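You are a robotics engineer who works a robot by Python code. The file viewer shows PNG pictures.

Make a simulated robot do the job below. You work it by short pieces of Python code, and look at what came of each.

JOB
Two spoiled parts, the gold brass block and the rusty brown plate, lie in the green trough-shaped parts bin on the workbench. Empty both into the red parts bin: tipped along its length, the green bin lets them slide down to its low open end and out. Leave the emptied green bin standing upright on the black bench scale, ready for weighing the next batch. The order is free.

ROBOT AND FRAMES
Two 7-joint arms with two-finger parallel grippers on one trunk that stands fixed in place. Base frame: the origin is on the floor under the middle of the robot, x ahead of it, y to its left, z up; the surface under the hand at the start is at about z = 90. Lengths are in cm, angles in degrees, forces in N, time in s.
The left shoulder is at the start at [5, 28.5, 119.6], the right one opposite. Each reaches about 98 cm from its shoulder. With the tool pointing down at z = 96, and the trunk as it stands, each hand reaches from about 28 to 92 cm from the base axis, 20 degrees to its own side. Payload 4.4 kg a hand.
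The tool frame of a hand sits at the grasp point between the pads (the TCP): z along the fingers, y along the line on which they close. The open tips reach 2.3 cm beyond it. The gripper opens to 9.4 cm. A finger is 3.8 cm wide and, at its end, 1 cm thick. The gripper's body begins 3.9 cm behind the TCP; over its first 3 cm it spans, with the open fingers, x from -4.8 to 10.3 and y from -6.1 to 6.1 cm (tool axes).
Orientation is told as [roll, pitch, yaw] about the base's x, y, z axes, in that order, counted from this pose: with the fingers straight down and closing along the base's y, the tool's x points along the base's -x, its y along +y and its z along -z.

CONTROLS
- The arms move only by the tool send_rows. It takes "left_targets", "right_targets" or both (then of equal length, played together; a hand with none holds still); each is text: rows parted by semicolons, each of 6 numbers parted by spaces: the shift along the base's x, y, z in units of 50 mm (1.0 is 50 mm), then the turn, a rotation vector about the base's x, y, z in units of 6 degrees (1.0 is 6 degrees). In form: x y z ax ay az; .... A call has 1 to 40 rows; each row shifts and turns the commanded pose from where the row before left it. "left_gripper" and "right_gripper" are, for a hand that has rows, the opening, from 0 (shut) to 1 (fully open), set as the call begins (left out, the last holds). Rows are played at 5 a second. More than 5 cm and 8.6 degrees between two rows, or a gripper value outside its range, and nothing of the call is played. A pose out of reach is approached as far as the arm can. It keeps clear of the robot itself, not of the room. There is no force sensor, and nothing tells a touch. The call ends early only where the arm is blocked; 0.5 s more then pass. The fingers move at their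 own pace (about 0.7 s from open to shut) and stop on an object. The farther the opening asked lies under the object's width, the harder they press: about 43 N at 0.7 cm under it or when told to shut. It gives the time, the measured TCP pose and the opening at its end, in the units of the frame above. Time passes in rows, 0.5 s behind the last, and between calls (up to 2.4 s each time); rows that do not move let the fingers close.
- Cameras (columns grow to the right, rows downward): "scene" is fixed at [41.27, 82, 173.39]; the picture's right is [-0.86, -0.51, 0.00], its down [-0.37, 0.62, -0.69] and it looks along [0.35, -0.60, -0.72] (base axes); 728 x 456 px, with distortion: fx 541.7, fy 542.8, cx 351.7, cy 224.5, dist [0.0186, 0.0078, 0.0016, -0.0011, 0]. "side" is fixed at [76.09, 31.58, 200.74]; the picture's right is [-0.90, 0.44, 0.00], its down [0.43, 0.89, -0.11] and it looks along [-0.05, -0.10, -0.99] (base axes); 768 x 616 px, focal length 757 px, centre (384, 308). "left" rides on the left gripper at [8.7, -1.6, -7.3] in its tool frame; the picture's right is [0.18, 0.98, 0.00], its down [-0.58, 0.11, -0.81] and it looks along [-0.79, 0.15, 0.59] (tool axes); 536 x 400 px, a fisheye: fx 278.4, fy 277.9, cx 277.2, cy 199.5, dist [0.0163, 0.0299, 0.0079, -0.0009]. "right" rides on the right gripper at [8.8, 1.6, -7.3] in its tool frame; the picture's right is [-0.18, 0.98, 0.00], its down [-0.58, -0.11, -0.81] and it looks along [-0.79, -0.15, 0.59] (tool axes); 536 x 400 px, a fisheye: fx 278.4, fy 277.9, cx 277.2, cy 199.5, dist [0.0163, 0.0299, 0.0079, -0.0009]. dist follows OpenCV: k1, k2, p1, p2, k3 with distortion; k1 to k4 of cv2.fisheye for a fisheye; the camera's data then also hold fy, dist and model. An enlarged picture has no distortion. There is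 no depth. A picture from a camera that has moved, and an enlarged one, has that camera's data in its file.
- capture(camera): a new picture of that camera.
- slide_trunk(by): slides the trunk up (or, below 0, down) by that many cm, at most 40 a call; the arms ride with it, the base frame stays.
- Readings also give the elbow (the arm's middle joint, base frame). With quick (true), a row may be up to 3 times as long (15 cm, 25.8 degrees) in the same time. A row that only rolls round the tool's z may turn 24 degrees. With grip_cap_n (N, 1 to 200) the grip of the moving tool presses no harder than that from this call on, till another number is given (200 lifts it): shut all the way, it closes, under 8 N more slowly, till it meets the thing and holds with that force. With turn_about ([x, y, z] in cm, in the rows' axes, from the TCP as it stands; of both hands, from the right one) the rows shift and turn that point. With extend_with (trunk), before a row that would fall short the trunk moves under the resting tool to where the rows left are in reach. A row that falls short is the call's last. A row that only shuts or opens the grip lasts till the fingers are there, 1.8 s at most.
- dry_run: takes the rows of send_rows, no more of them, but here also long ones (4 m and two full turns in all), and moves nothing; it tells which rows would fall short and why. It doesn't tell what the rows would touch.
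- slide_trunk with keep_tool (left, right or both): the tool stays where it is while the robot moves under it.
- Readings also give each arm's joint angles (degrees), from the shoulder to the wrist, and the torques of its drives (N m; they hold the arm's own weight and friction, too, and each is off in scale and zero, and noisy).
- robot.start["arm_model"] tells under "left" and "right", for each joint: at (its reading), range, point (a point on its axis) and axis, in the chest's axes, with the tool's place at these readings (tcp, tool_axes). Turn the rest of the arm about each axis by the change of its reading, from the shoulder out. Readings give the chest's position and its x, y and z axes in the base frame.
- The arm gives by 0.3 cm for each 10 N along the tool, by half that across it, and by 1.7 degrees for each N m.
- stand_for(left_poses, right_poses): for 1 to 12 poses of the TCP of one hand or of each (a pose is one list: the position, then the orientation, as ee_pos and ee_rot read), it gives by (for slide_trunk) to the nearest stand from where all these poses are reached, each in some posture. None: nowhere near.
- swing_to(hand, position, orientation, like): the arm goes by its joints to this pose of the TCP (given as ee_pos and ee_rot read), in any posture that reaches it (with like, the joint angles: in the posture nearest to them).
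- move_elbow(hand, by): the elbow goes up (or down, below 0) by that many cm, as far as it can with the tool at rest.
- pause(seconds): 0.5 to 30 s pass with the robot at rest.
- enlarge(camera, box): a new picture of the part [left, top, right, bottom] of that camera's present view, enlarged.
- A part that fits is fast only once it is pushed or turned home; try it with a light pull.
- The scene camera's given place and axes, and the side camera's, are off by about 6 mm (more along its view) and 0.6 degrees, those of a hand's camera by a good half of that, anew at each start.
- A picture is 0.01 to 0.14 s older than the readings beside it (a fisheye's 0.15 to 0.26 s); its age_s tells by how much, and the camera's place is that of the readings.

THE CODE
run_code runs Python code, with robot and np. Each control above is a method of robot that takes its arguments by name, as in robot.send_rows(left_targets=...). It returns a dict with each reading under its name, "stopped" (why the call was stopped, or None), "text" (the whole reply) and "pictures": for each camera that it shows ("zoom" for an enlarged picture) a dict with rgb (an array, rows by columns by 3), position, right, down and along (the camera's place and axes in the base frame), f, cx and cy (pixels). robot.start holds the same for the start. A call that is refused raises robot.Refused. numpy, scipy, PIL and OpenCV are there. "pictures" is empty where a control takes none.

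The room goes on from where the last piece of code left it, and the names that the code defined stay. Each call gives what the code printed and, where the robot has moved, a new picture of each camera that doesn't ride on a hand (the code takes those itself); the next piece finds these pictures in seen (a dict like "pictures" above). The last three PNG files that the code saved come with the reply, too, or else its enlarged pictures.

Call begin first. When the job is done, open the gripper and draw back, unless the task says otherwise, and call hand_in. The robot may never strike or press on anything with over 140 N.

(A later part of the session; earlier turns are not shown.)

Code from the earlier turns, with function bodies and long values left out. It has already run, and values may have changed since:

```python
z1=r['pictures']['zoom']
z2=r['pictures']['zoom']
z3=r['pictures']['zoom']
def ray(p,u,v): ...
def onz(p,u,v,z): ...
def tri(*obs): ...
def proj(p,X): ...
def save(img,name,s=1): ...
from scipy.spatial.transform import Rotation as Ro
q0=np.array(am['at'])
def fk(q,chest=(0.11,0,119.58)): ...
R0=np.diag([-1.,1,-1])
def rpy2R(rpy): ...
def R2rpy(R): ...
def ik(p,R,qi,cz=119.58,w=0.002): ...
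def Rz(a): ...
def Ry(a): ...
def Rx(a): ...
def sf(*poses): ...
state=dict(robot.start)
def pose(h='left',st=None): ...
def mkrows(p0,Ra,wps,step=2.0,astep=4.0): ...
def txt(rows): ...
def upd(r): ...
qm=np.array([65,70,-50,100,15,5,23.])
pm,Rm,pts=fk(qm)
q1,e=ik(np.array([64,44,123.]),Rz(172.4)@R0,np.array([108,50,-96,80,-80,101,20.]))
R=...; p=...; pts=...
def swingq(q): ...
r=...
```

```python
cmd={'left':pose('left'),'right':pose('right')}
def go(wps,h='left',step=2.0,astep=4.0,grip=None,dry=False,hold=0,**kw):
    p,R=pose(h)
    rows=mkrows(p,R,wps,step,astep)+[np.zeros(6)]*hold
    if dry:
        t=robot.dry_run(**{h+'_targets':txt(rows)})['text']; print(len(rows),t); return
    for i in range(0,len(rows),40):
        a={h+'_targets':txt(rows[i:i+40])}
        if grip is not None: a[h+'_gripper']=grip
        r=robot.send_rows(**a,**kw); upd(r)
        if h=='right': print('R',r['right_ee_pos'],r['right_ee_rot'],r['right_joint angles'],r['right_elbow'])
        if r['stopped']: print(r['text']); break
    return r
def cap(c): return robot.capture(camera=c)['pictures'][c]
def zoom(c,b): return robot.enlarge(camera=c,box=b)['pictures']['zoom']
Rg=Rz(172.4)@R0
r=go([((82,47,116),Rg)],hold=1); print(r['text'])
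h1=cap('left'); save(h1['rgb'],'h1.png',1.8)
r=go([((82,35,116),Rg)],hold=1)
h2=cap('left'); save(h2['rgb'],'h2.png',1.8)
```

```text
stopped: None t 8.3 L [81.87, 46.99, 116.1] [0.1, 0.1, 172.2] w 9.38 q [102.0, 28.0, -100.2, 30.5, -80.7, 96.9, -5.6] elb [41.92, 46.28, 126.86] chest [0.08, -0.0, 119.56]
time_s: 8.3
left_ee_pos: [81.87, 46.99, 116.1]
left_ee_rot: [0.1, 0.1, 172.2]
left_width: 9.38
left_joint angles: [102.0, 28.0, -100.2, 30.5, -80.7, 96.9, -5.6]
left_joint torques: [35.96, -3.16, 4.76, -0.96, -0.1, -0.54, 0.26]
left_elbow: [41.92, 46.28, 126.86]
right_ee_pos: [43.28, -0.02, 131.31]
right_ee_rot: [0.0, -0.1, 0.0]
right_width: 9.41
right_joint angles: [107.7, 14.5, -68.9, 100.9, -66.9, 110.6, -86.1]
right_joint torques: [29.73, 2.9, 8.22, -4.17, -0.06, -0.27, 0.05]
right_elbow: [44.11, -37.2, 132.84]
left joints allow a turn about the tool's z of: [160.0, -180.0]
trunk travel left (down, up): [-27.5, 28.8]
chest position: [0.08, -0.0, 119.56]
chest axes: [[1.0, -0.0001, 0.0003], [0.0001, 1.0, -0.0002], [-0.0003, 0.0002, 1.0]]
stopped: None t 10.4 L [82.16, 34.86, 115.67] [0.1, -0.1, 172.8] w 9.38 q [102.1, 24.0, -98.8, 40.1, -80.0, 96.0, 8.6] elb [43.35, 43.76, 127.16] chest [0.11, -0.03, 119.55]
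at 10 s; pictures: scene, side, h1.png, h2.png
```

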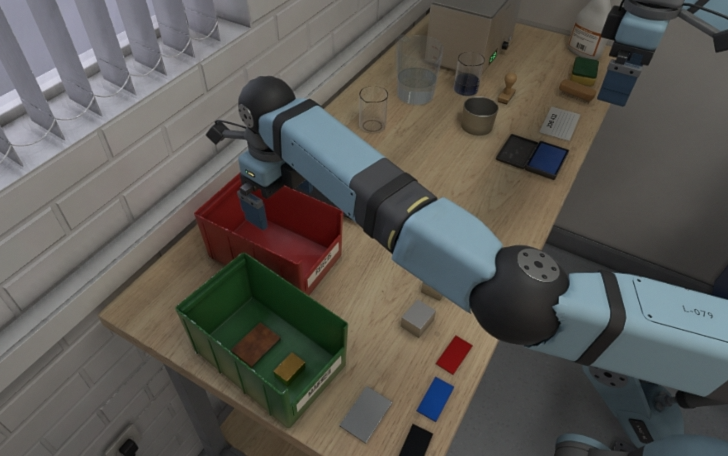

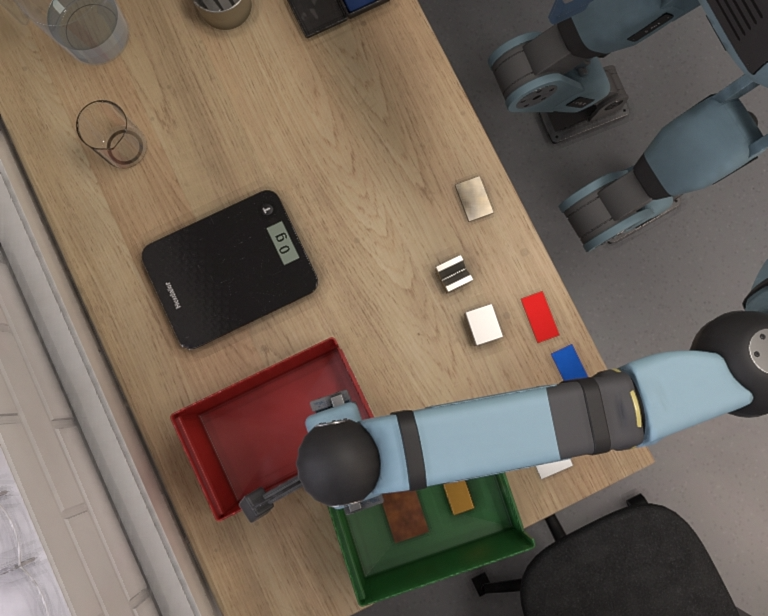

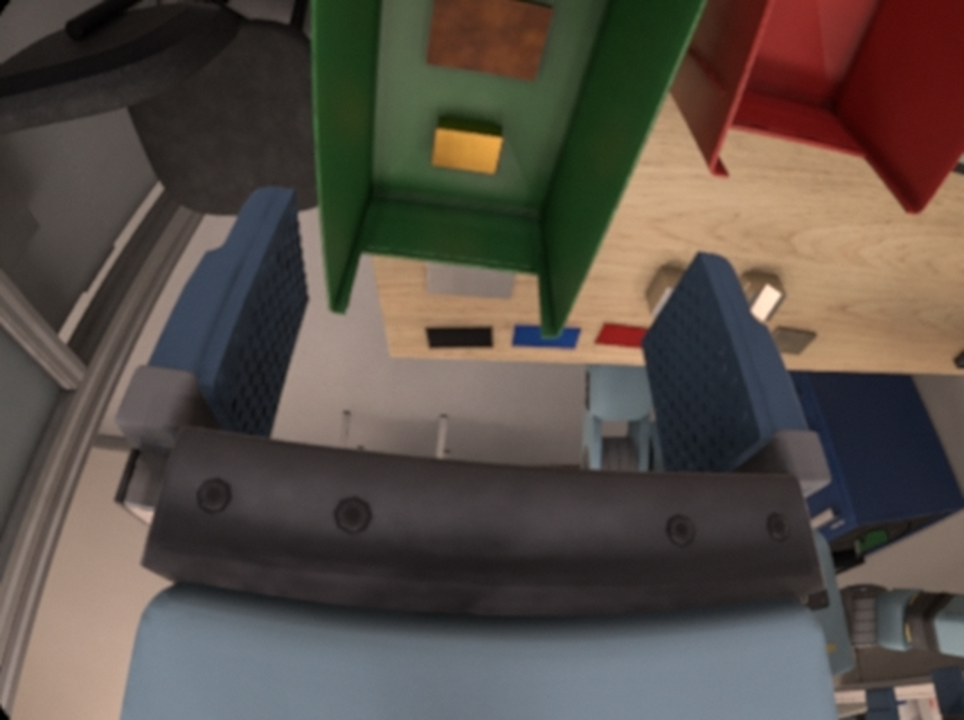

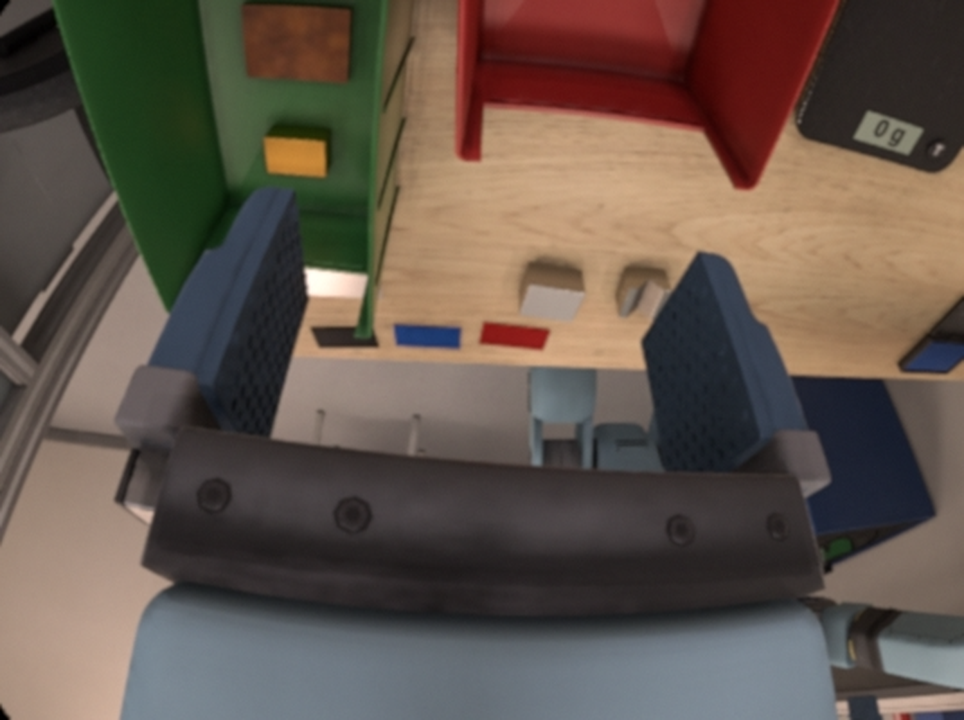

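```python
k=1.8
def o(p,u,v,k=1.8): return (p,(u+.5)/k-.5,(v+.5)/k-.5)
print('green front -y',tri(o(h1,553,336),o(h2,366,336)))
print('red front +y',tri(o(h1,716,172),o(h2,464,157)))
print('red front -y',tri(o(h1,914,211),o(h2,746,188)))
print('plate',tri(o(h1,427,64),o(h2,246,77)),tri(o(h1,535,80),o(h2,348,82)))
print('block',tri(o(h1,432,166),o(h2,266,173)),tri(o(h1,496,174),o(h2,326,177)))
print('lip -y',tri(o(h1,538,272),o(h2,366,272)))
print('blue',tri(o(h1,513,345),o(h2,396,345)),tri(o(h1,577,348),o(h2,459,349)))
r=go([((84,22,116),Rg)],hold=2)
h3=cap('left'); save(h3['rgb'],'h3.png',1.8)
r=go([((82,10,116),Rz(150)@R0)],hold=2)
h4=cap('left'); save(h4['rgb'],'h4.png',1.8)
```

```text
green front -y (array([ 65.69,  42.66, 102.84]), [0.04, 0.04])
red front +y (array([ 79.09,  36.34, 103.  ]), [0.07, 0.07])
red front -y (array([ 78.9 ,  22.42, 102.83]), [0.03, 0.03])
plate (array([79.18, 51.31, 92.17]), [0.06, 0.06]) (array([78.16, 44.5 , 91.75]), [0.05, 0.05])
block (array([72.19, 51.07, 93.36]), [0.07, 0.07]) (array([71.49, 46.66, 93.09]), [0.06, 0.06])
lip -y (array([66.45, 43.46, 97.67]), [0.05, 0.05])
blue (array([49.58, 43.87, 91.13]), [0.03, 0.03]) (array([50.02, 37.21, 91.65]), [0.01, 0.01])
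stopped: None t 12.3 L [83.94, 22.27, 116.11] [0.0, -0.1, 172.3] w 9.38 q [101.1, 10.0, -97.6, 30.0, -79.7, 96.8, 12.2] elb [45.86, 33.78, 127.23] chest [0.1, 0.03, 119.55]
stopped: None t 14.3 L [82.09, 9.96, 115.92] [-0.1, 0.0, 150.3] w 9.38 q [101.5, 1.2, -98.3, 30.5, -77.4, 96.0, -0.7] elb [46.33, 27.42, 127.68] chest [0.07, 0.1, 119.44]
at 14 s; pictures: scene, side, h3.png, h4.png
```

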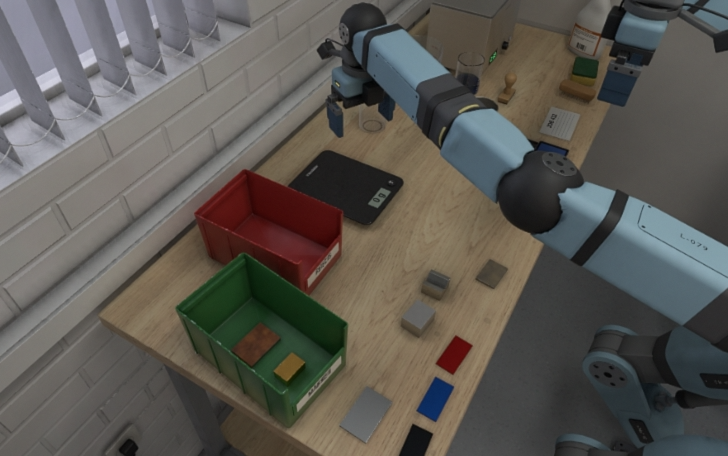

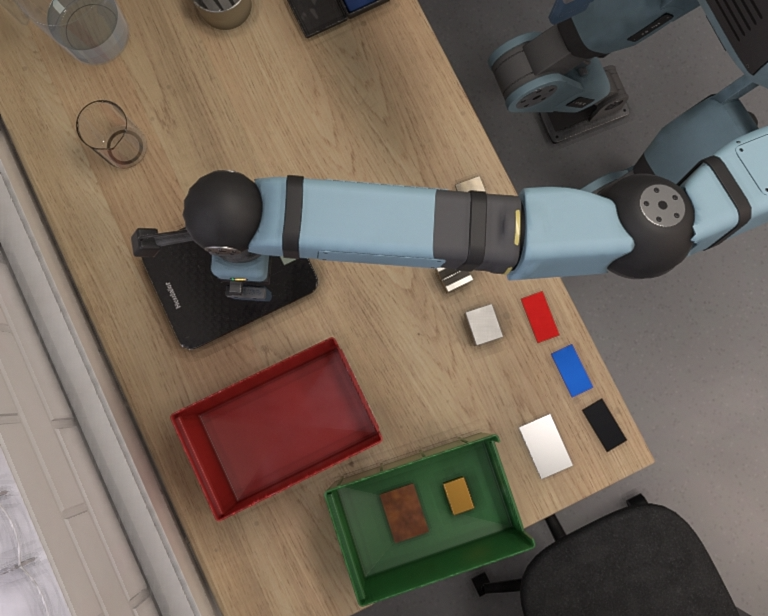

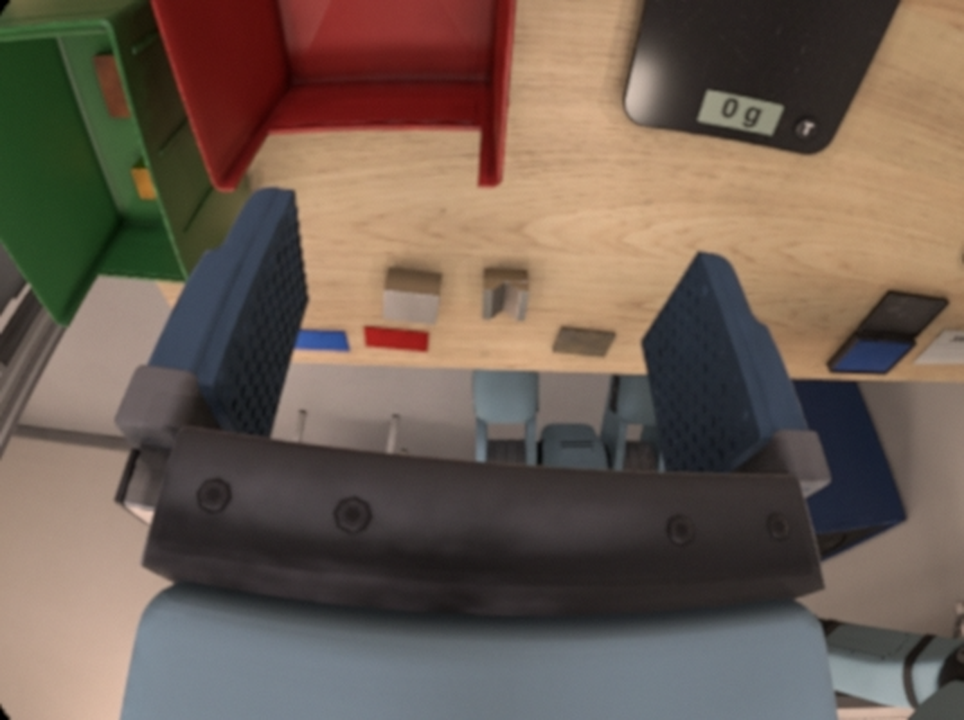

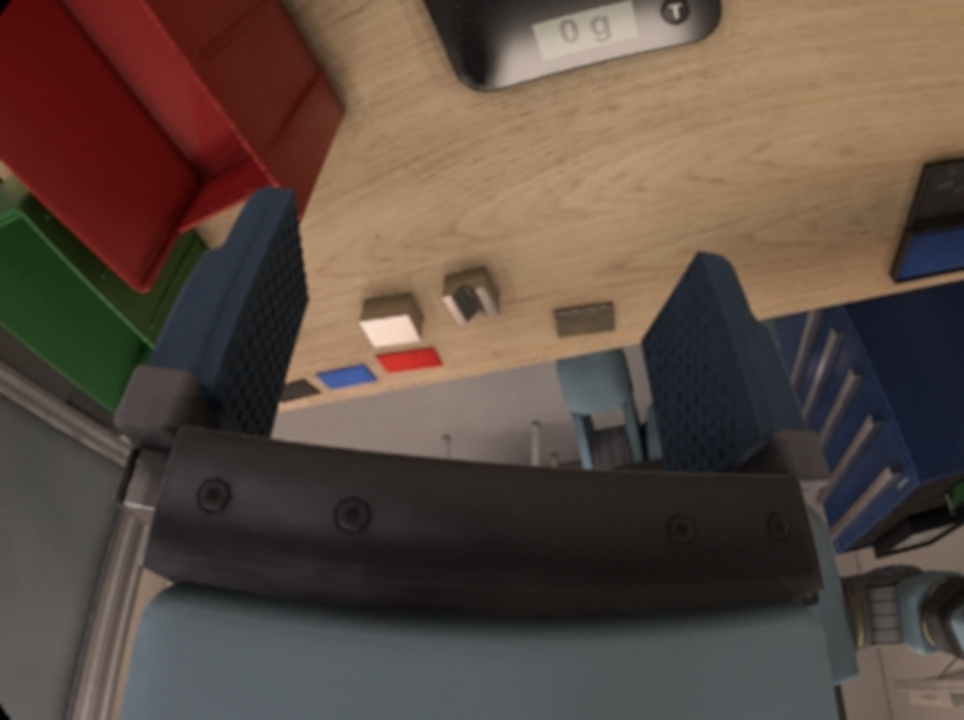

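```python
print('T',tri(o(h2,937,149),o(h3,806,128),o(h4,675,10)))
print('disp',tri(o(h2,854,139),o(h3,698,121),o(h4,543,59)),tri(o(h2,909,156),o(h3,773,136),o(h4,637,37)),tri(o(h2,868,110),o(h3,707,90),o(h4,532,24)))
print('red front +y',tri(o(h1,716,172),o(h2,464,157),o(h3,224,190),o(h4,141,291)))
print('red front -y',tri(o(h1,914,211),o(h2,746,188),o(h3,496,184)))
print('green front +y',tri(o(h1,338,311),o(h3,60,324)))
print('green back -y',tri(o(h3,106,22),(z1,308,68),(z2,71,266)))
print('green wall pts',[onz(*o(h1,u,v),103).round(2) for u,v in [(705,0),(645,150),(560,330)]])
print('green wall pts',[onz(*o(h2,u,v),103).round(2) for u,v in [(389,0),(376,170),(372,330)]])
print('red bottom corner',tri(o(h4,345,108),(z3,467,314)))
r=go([((79,28,116),Rg),((76.9,41.1,112),Rg)],grip=0.45,hold=2)
h5=cap('left'); save(h5['rgb'],'h5.png',1.8)
z5=zoom('scene',[200,150,380,400]); save(z5['rgb'],'z5.png')
```

```text
T (array([79.88, -0.29, 92.05]), [0.14, 0.11, 0.25])
disp (array([78.75,  8.28, 92.09]), [0.21, 0.08, 0.28]) (array([78.72,  2.32, 92.26]), [0.22, 0.11, 0.27]) (array([81.15,  8.27, 91.97]), [0.13, 0.11, 0.24])
red front +y (array([ 79.14,  36.32, 102.94]), [0.15, 0.03, 0.09, 0.22])
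red front -y (array([ 78.78,  22.17, 102.54]), [0.09, 0.08, 0.1])
green front +y (array([ 68.19,  56.16, 103.28]), [0.11, 0.11])
green back -y (array([ 88.38,  39.24, 103.2 ]), [0.29, 0.21, 0.32])
green wall pts [array([ 86.94,  39.32, 103.  ]), array([ 79.69,  40.19, 103.  ]), array([ 66.46,  42.33, 103.  ])]
green wall pts [array([ 86.27,  39.28, 103.  ]), array([ 78.39,  40.42, 103.  ]), array([ 66.58,  42.11, 103.  ])]
red bottom corner (array([79.78, 21.91, 90.8 ]), [0.28, 0.28])
stopped: None t 18.6 L [76.71, 41.0, 112.08] [-0.3, 0.0, 172.2] w 4.24 q [102.4, 38.0, -101.3, 58.9, -80.1, 92.1, 12.2] elb [38.57, 52.76, 126.51] chest [-0.05, 0.04, 119.41]
at 19 s; pictures: scene, side, h5.png, z5.png
```

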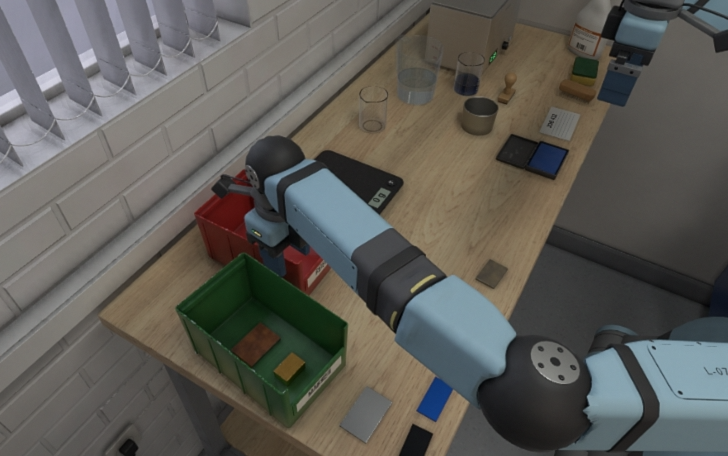

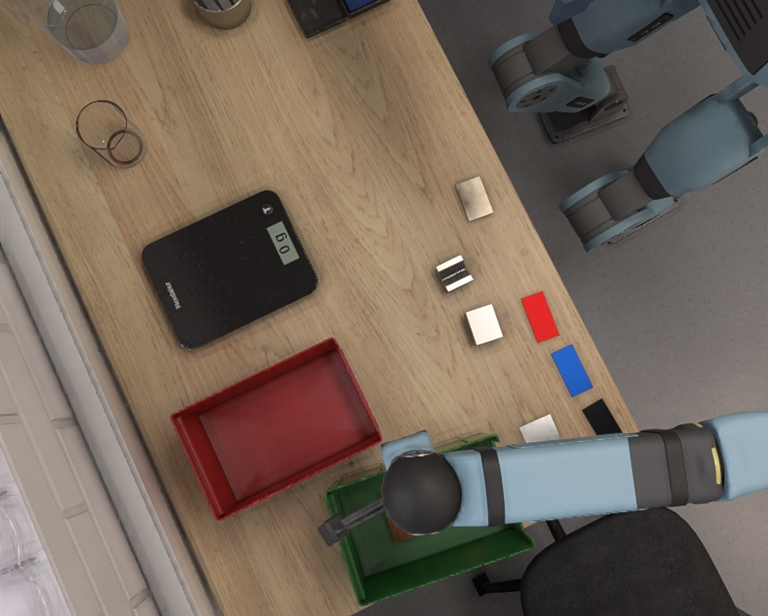

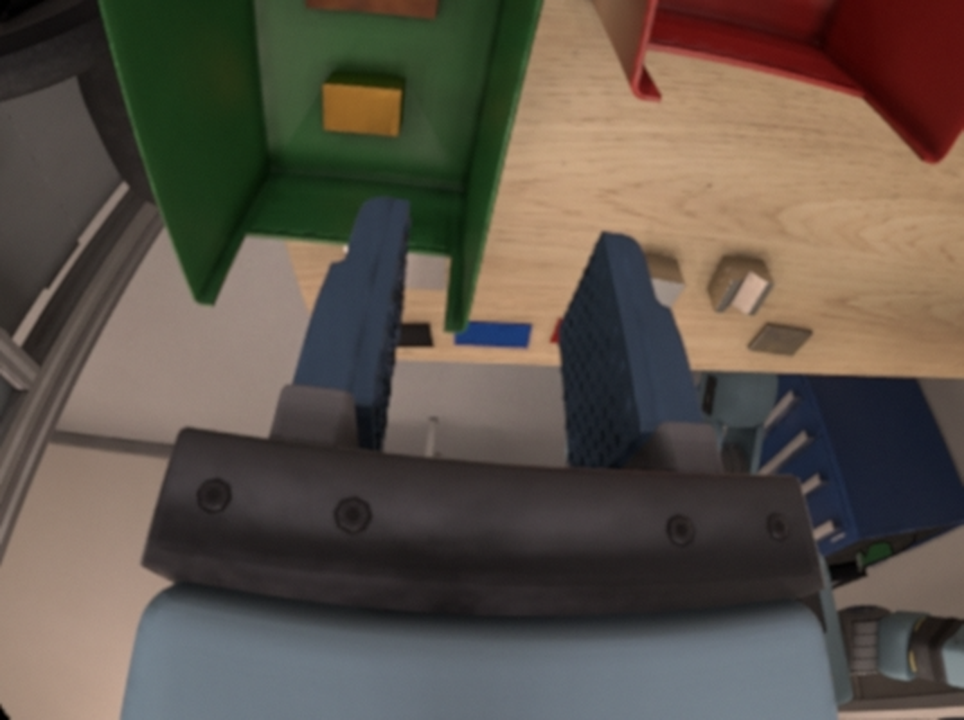

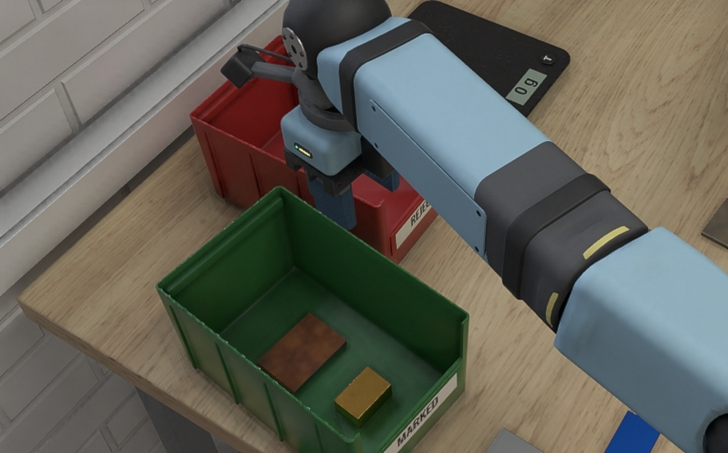

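```python
Rg=Rz(-7.8)@Rx(2)@Rz(180)@R0
print('tool z',Rg[:,2])
Pg=np.array([77.1,40.95,100.0])
Rb0=Rz(-7.8)  # bin frame (x to the back, y left, z up)
Rrel=Rb0.T@Rg
def Rt(yaw,th,side=0): return Rz(yaw)@Ry(-th)@Rx(side)@Rrel
wp=[(Pg,Rg),(Pg+[0,0,17],Rg),((79,30,117),Rt(-45,0)),((81,20,117),Rt(-90,0)),((81,23,122),Rt(-90,45)),((81,30,119),Rt(-90,90)),((81,35.5,113),Rt(-90,120)),((81,37,112),Rt(-90,135)),((81,30,119),Rt(-90,90)),((81,20,117),Rt(-90,0)),((82.5,6,112),Rt(-90,0)),((82.5,6,101.5),Rt(-90,0))]
go(wp,step=9,astep=25,dry=True)
Rv=Rz(28)@Ry(-42)@R0
go([((52,10,111),Rv)],h='right',dry=True)
```

```text
tool z [ 0.00473641  0.0345766  -0.99939083]
25 every row is in reach
13 every row is in reach
at 19 s; pictures: scene, side
```

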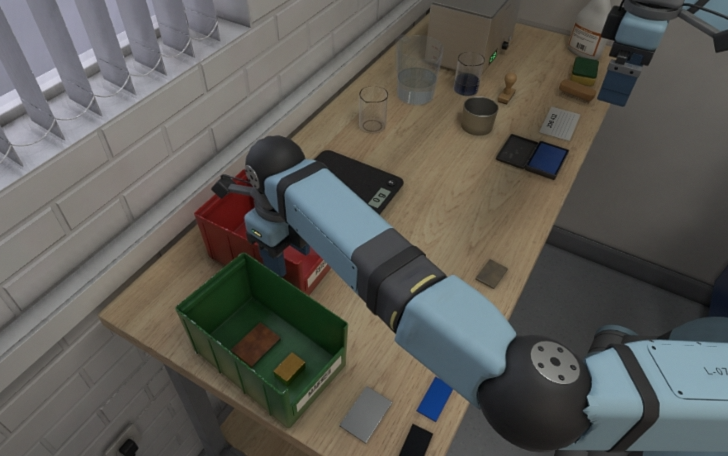

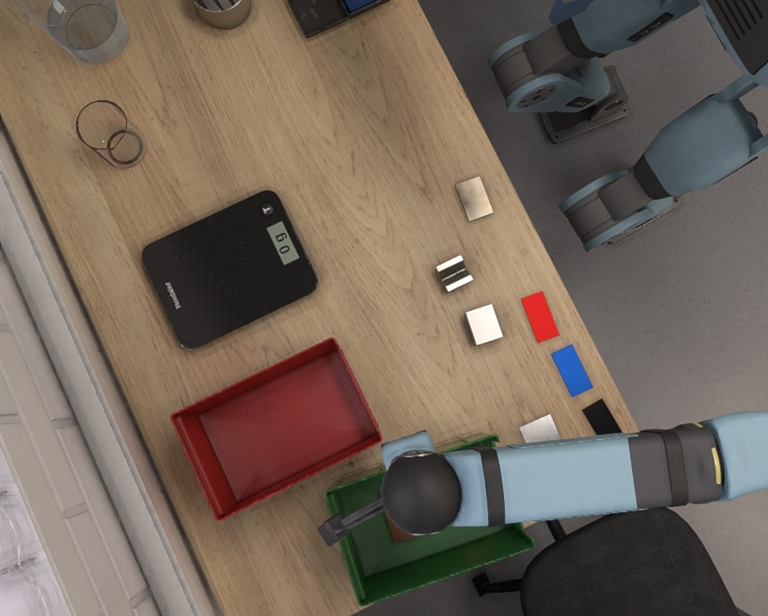

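```python
r=go([((52,10,111),Rv)],h='right',hold=1)
r=go([((77.1,40.9,105.8),Rg)],grip=0.27,step=1.0,hold=2)
h6=cap('left'); save(h6['rgb'],'h6.png',1.8)
g1=cap('right'); save(g1['rgb'][::-1,::-1],'g1.png',1.8)
z5=zoom('scene',[230,210,350,340]); save(z5['rgb'],'z5.png')
```

```text
stopped: None t 21.7 L [76.75, 41.06, 112.14] [-0.3, 0.0, 172.2] w 4.24 q [102.4, 38.0, -101.3, 58.9, -80.1, 92.1, 12.2] elb [38.57, 52.76, 126.51] chest [-0.07, 0.02, 119.45]
R [52.12, 9.91, 110.96] [-0.1, -42.0, 28.3] [99.9, 11.4, -94.3, 110.0, -122.7, 72.4, -101.8] [46.11, -34.71, 126.54]
stopped: None t 23.5 L [77.17, 40.75, 105.85] [-1.9, 0.1, 172.2] w 2.51 q [97.9, 38.0, -102.3, 59.9, -82.6, 87.1, 13.2] elb [38.89, 52.72, 124.13] chest [-0.06, 0.03, 119.45]
at 24 s; pictures: scene, side, h6.png, g1.png, z5.png
```

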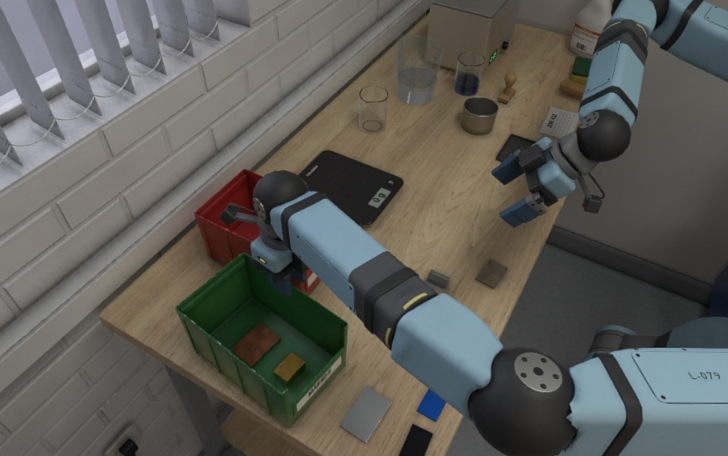

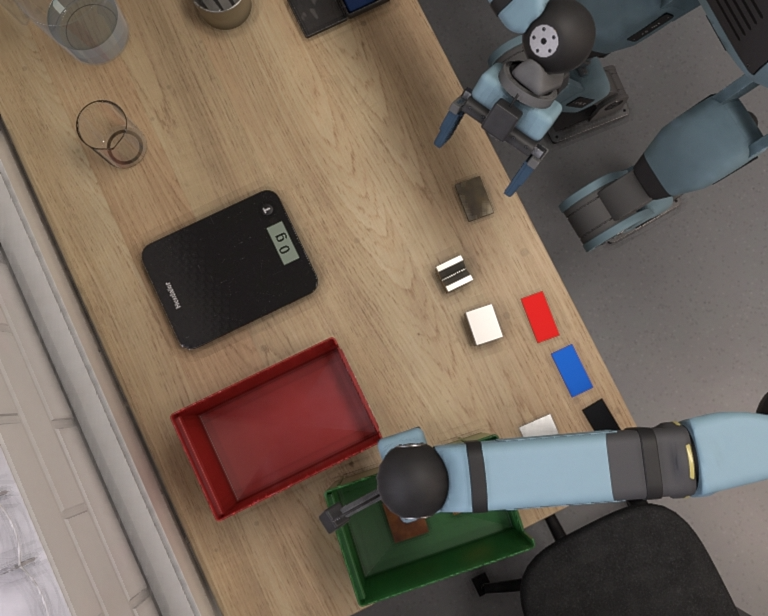

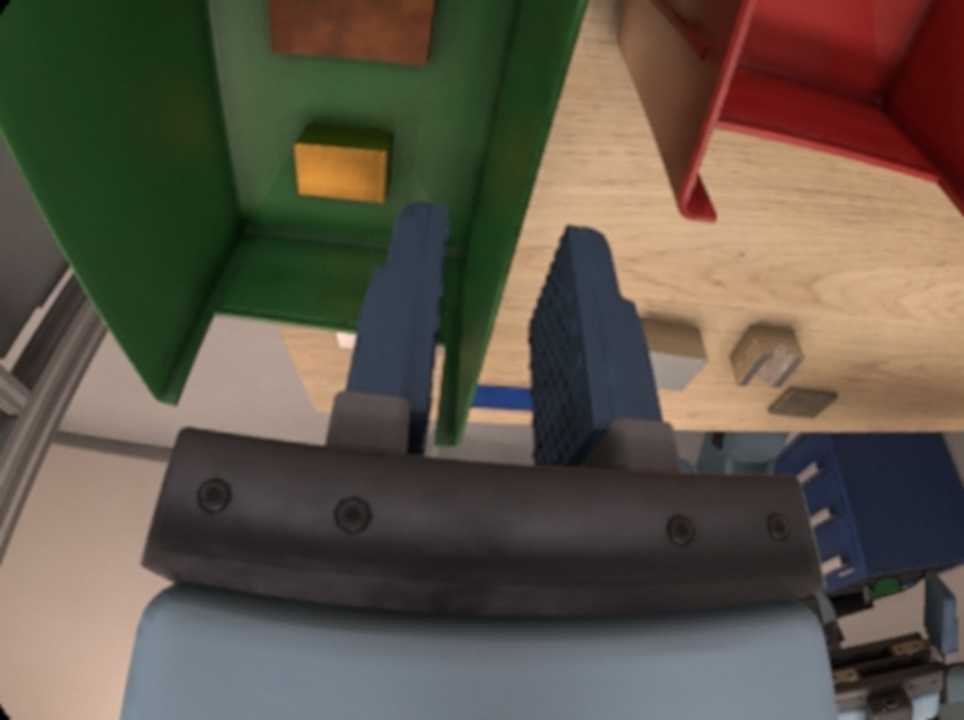

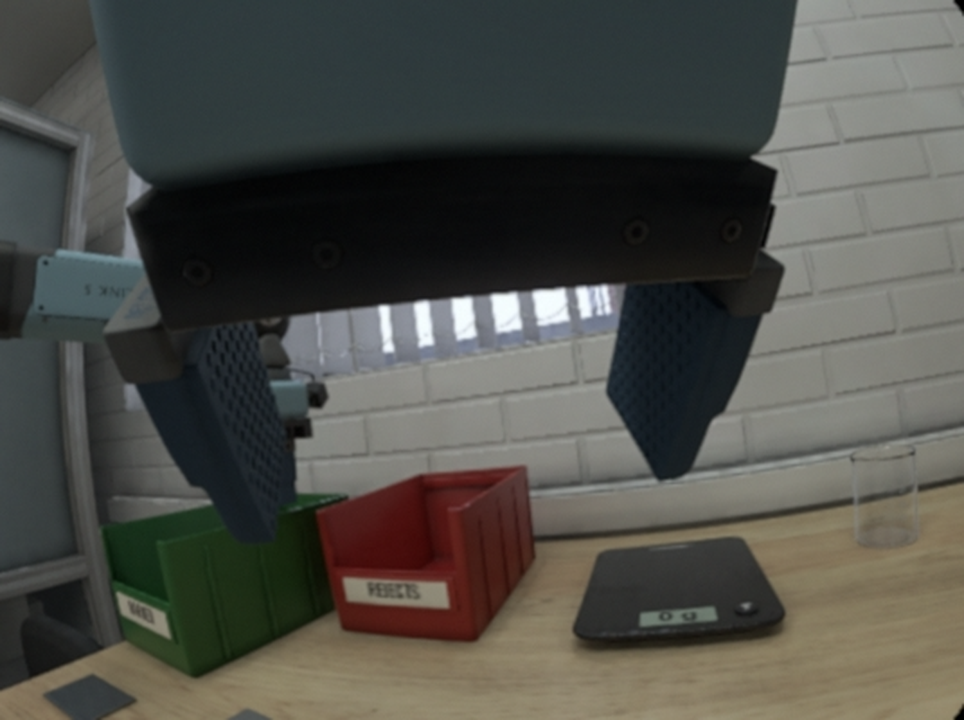

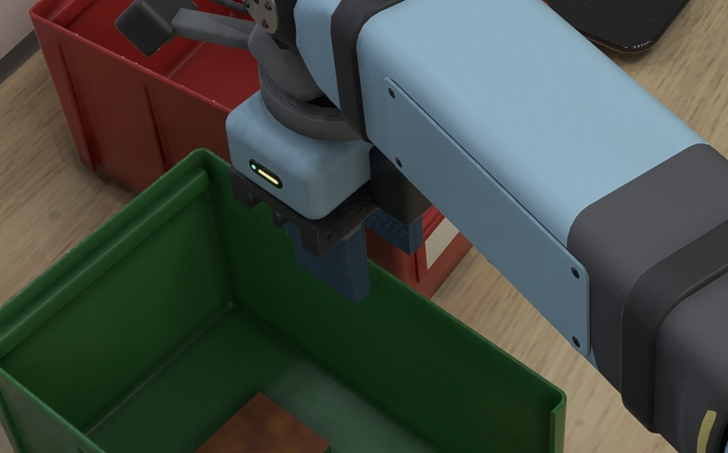

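```python
print('wall pts',[onz(*o(h6,u,v),102.9).round(2) for u,v in [(583,0),(520,215),(458,435)]])
r=go([((53,12,110),Rz(46)@Ry(-42)@R0)],h='right',hold=1)
r=go([((77.1,40.9,100.8),Rg)],step=0.7,hold=2)
h7=cap('left'); save(h7['rgb'],'h7.png',1.8)
g1=zoom('right',[180,60,400,230]); save(g1['rgb'][::-1,::-1],'g1.png',1.5)
z5=zoom('scene',[230,210,350,340]); save(z5['rgb'],'z5.png')
```

```text
wall pts [array([ 83.9 ,  39.65, 102.9 ]), array([ 78.52,  40.46, 102.9 ]), array([ 66.86,  42.22, 102.9 ])]
stopped: None t 24.9 L [77.18, 40.76, 105.85] [-1.7, 0.1, 172.1] w 2.51 q [98.0, 38.0, -102.3, 59.9, -82.6, 87.1, 13.2] elb [38.89, 52.72, 124.13] chest [-0.05, 0.04, 119.45]
R [52.8, 12.14, 110.09] [0.0, -42.3, 46.0] [97.8, 12.5, -94.2, 107.1, -119.0, 59.4, -120.5] [45.95, -35.48, 125.07]
stopped: None t 26.9 L [76.96, 40.9, 100.71] [-2.2, -0.2, 172.1] w 2.51 q [94.3, 38.0, -102.8, 59.9, -84.0, 83.6, 13.5] elb [39.11, 52.73, 121.65] chest [-0.05, 0.02, 119.45]
at 27 s; pictures: scene, side, h7.png, g1.png, z5.png
```

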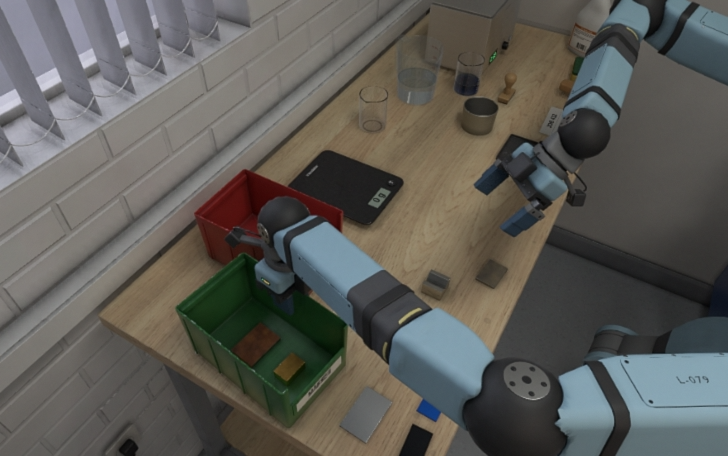

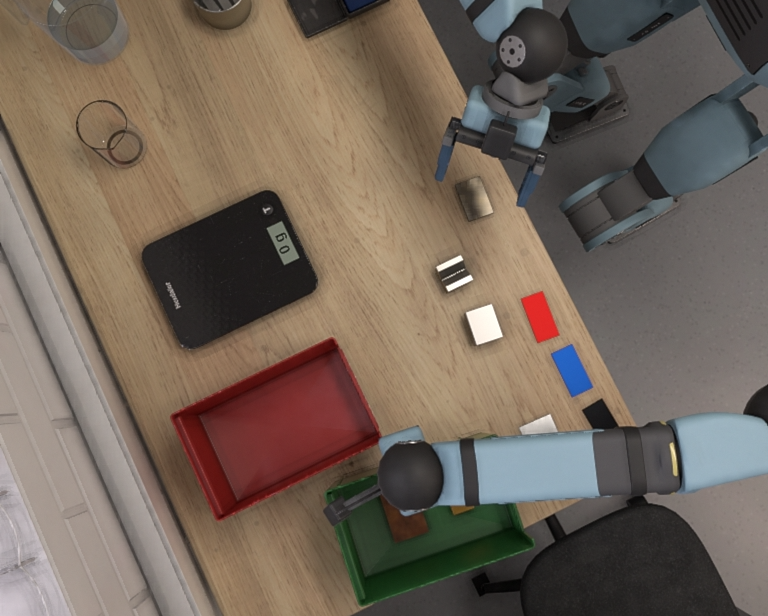

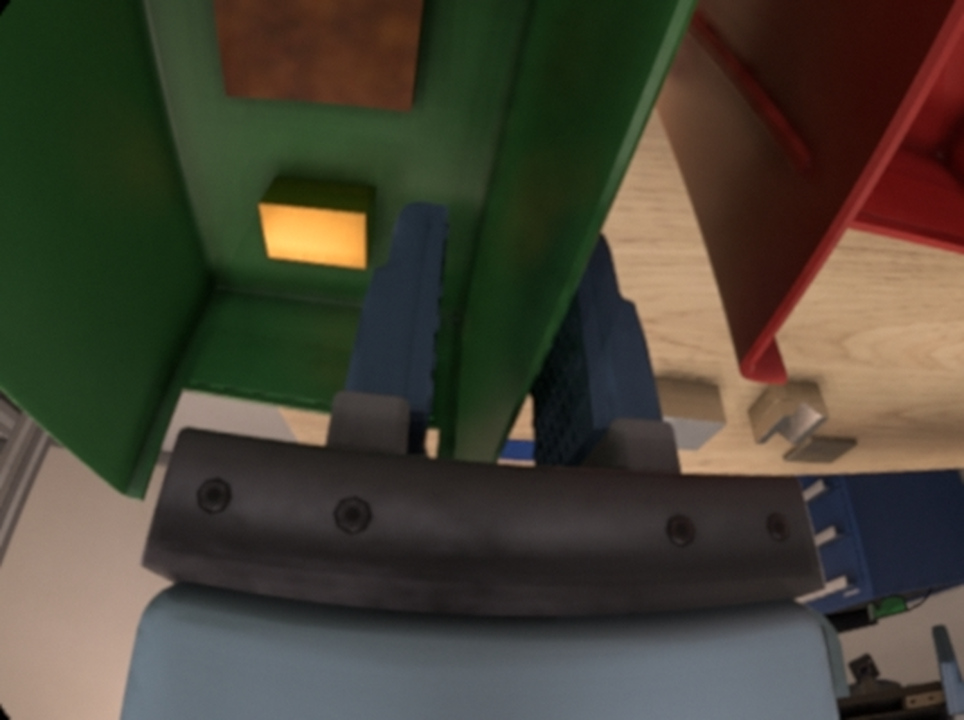

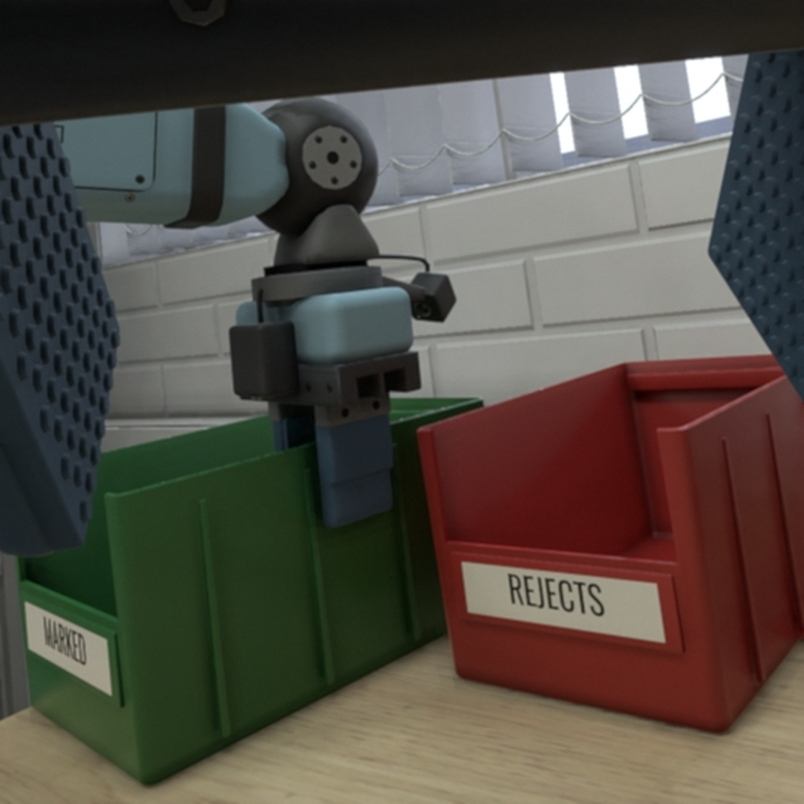

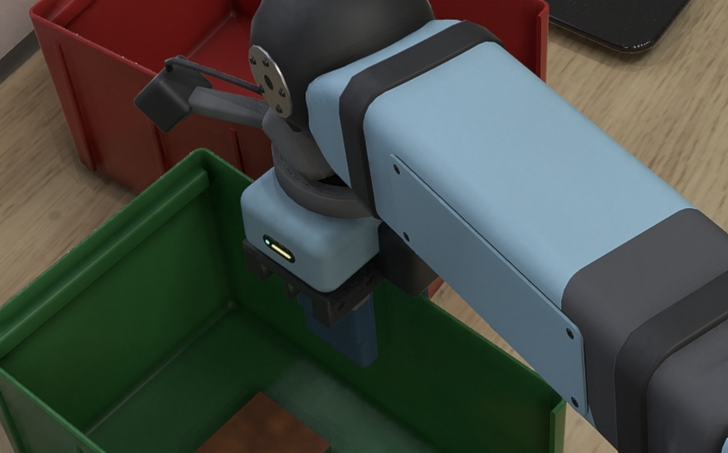

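```python
r=go([((77.1,40.85,100.15),Rg)],step=0.4,hold=1)
r=upd(robot.send_rows(left_targets='0 0 0 0 0 0; 0 0 0 0 0 0; 0 0 0 0 0 0; 0 0 0 0 0 0',left_gripper=0.0)); print(r['left_joint torques'])
pg,Rgm=pose()
h8=cap('left')
r=go([(pg+[0,0,3.5],Rgm)],step=0.5,hold=3); print(r['left_joint torques'])
h9=cap('left'); save(np.hstack([h8['rgb'],h9['rgb']]),'h9.png',1.3)
g2=zoom('right',[180,60,400,230]); save(g2['rgb'][::-1,::-1],'g2.png',1.5)
```

```text
stopped: None t 27.6 L [77.29, 40.93, 100.1] [-1.6, 0.1, 172.0] w 2.51 q [93.7, 37.8, -102.7, 59.6, -83.9, 82.9, 13.2] elb [39.13, 52.87, 121.42] chest [-0.05, 0.04, 119.45]
stopped: None t 29.0 L [77.26, 40.97, 100.11] [-1.4, 0.5, 172.2] w 0.28 q [93.6, 38.2, -102.5, 59.9, -83.9, 82.4, 13.3] elb [39.57, 52.95, 121.49] chest [-0.05, 0.03, 119.45]
[33.4, -2.59, 9.34, -0.94, -0.24, -0.28, 0.13]
stopped: None t 31.9 L [77.18, 41.01, 103.64] [-1.9, 0.3, 172.4] w 0.28 q [96.1, 38.3, -102.6, 60.4, -83.4, 84.9, 13.7] elb [39.05, 53.03, 123.19] chest [0.13, 0.03, 120.18]
[39.67, -3.05, 11.49, -1.49, -0.57, -0.11, 0.14]
at 32 s; pictures: scene, side, h9.png, g2.png
```

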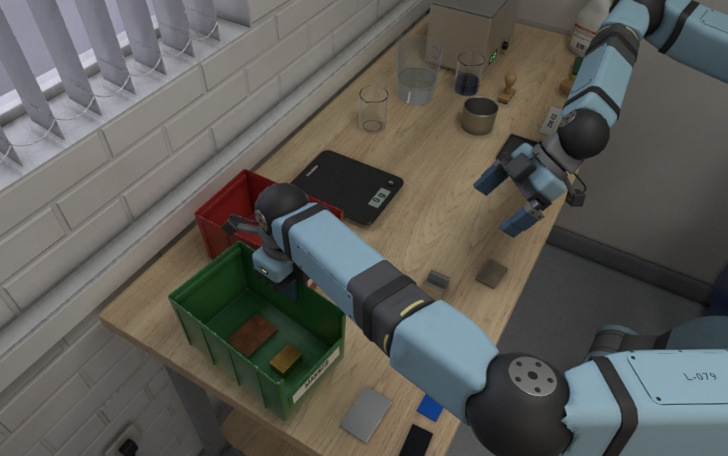

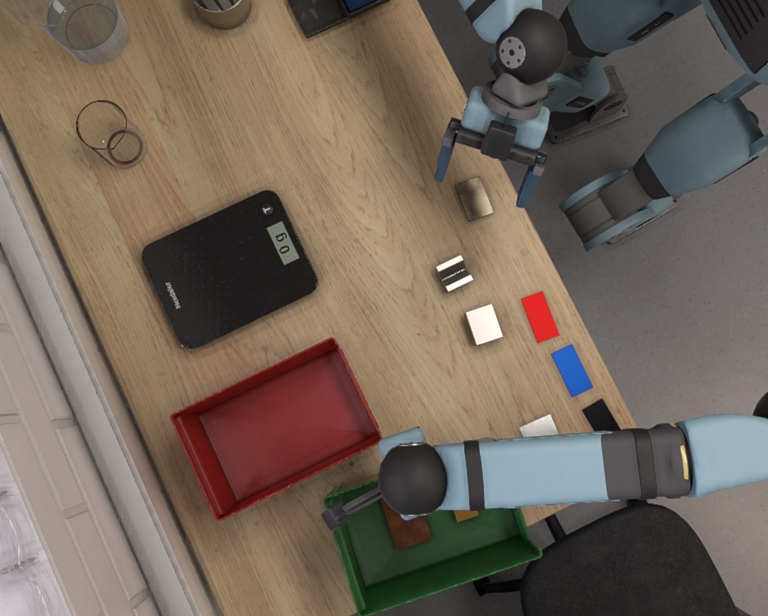

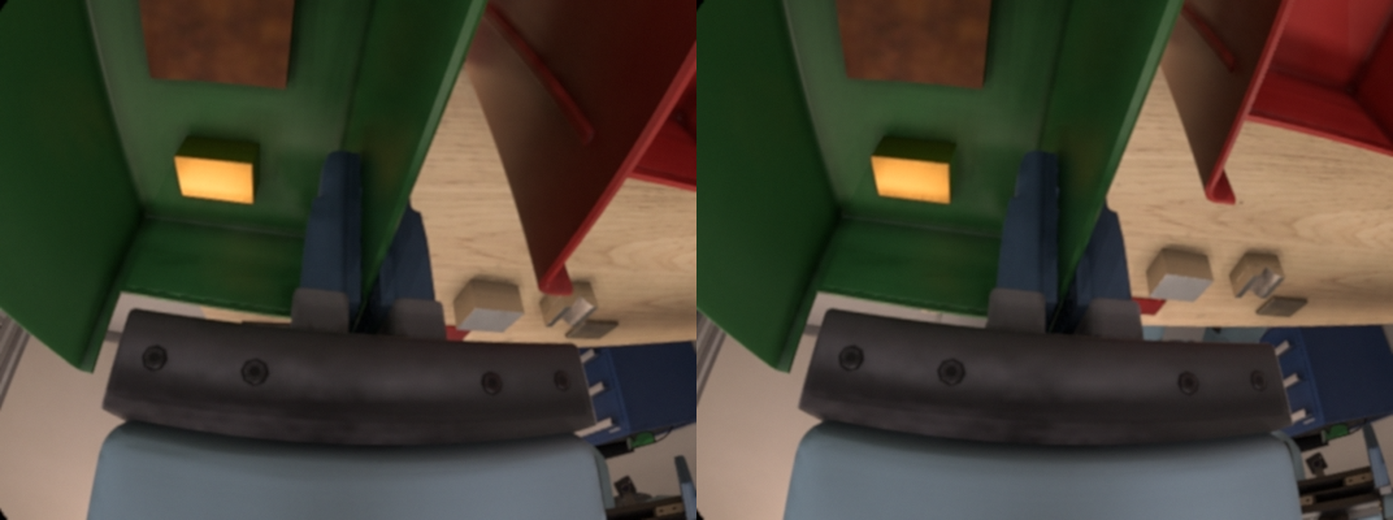

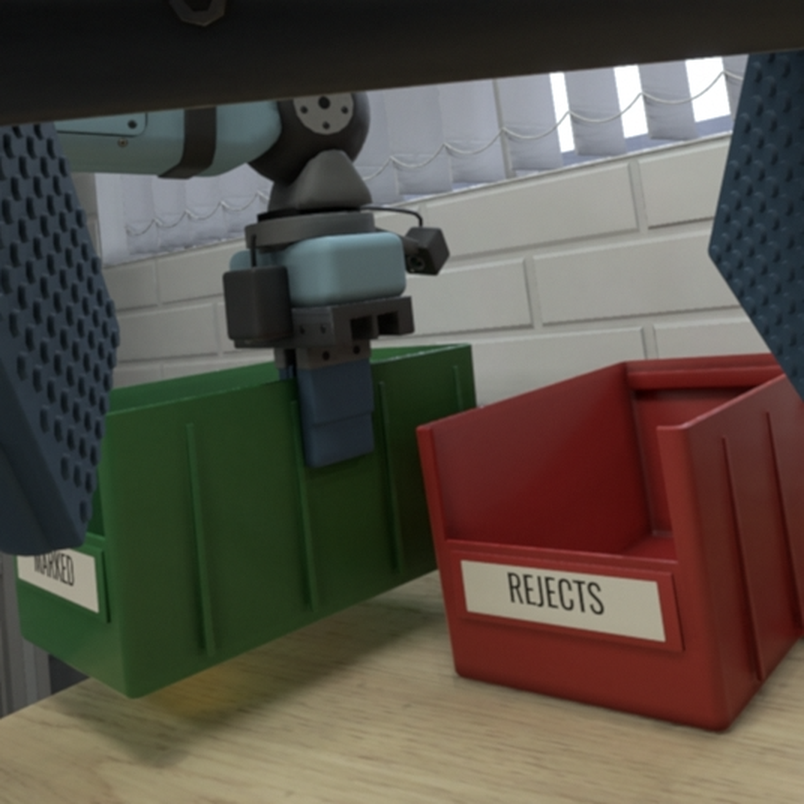

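```python
Rrel=Rb0.T@Rgm
r=go([((77.2,41,116.5),Rt(-7.8,0))],step=1.3,hold=1)
r=go([((79,31,116.5),Rt(-48,0)),((81.3,19,116.5),Rt(-90,0))],step=1.3,astep=3.5,hold=2)
r=go([((53,9,111),Rz(30)@Ry(-48)@R0)],h='right',hold=1)
h10=cap('left'); save(h10['rgb'],'h10.png',1.5)
g2=zoom('right',[170,50,410,240]); save(g2['rgb'][::-1,::-1],'g2.png',1.5)
```

```text
stopped: None t 34.5 L [77.23, 40.99, 116.53] [-1.3, 0.4, 172.0] w 0.28 q [104.5, 36.7, -99.4, 56.8, -81.4, 95.6, 11.3] elb [38.68, 51.96, 128.32] chest [0.15, 0.04, 120.17]
stopped: None t 39.9 L [81.3, 19.07, 116.59] [-1.5, 0.3, 90.2] w 0.28 q [101.5, 14.7, -94.8, 44.5, -81.5, 95.0, -59.8] elb [45.44, 37.01, 127.72] chest [0.02, 0.03, 119.99]
stopped: None t 42.0 L [81.31, 19.03, 116.57] [-1.5, 0.3, 90.3] w 0.28 q [101.5, 14.7, -94.8, 44.5, -81.5, 95.0, -59.8] elb [45.44, 37.01, 127.72] chest [0.03, -0.0, 119.99]
R [52.96, 9.02, 111.02] [0.2, -47.9, 30.3] [98.1, 14.1, -94.6, 112.4, -130.7, 69.5, -101.5] [45.66, -36.83, 125.42]
at 42 s; pictures: scene, side, h10.png, g2.png
```

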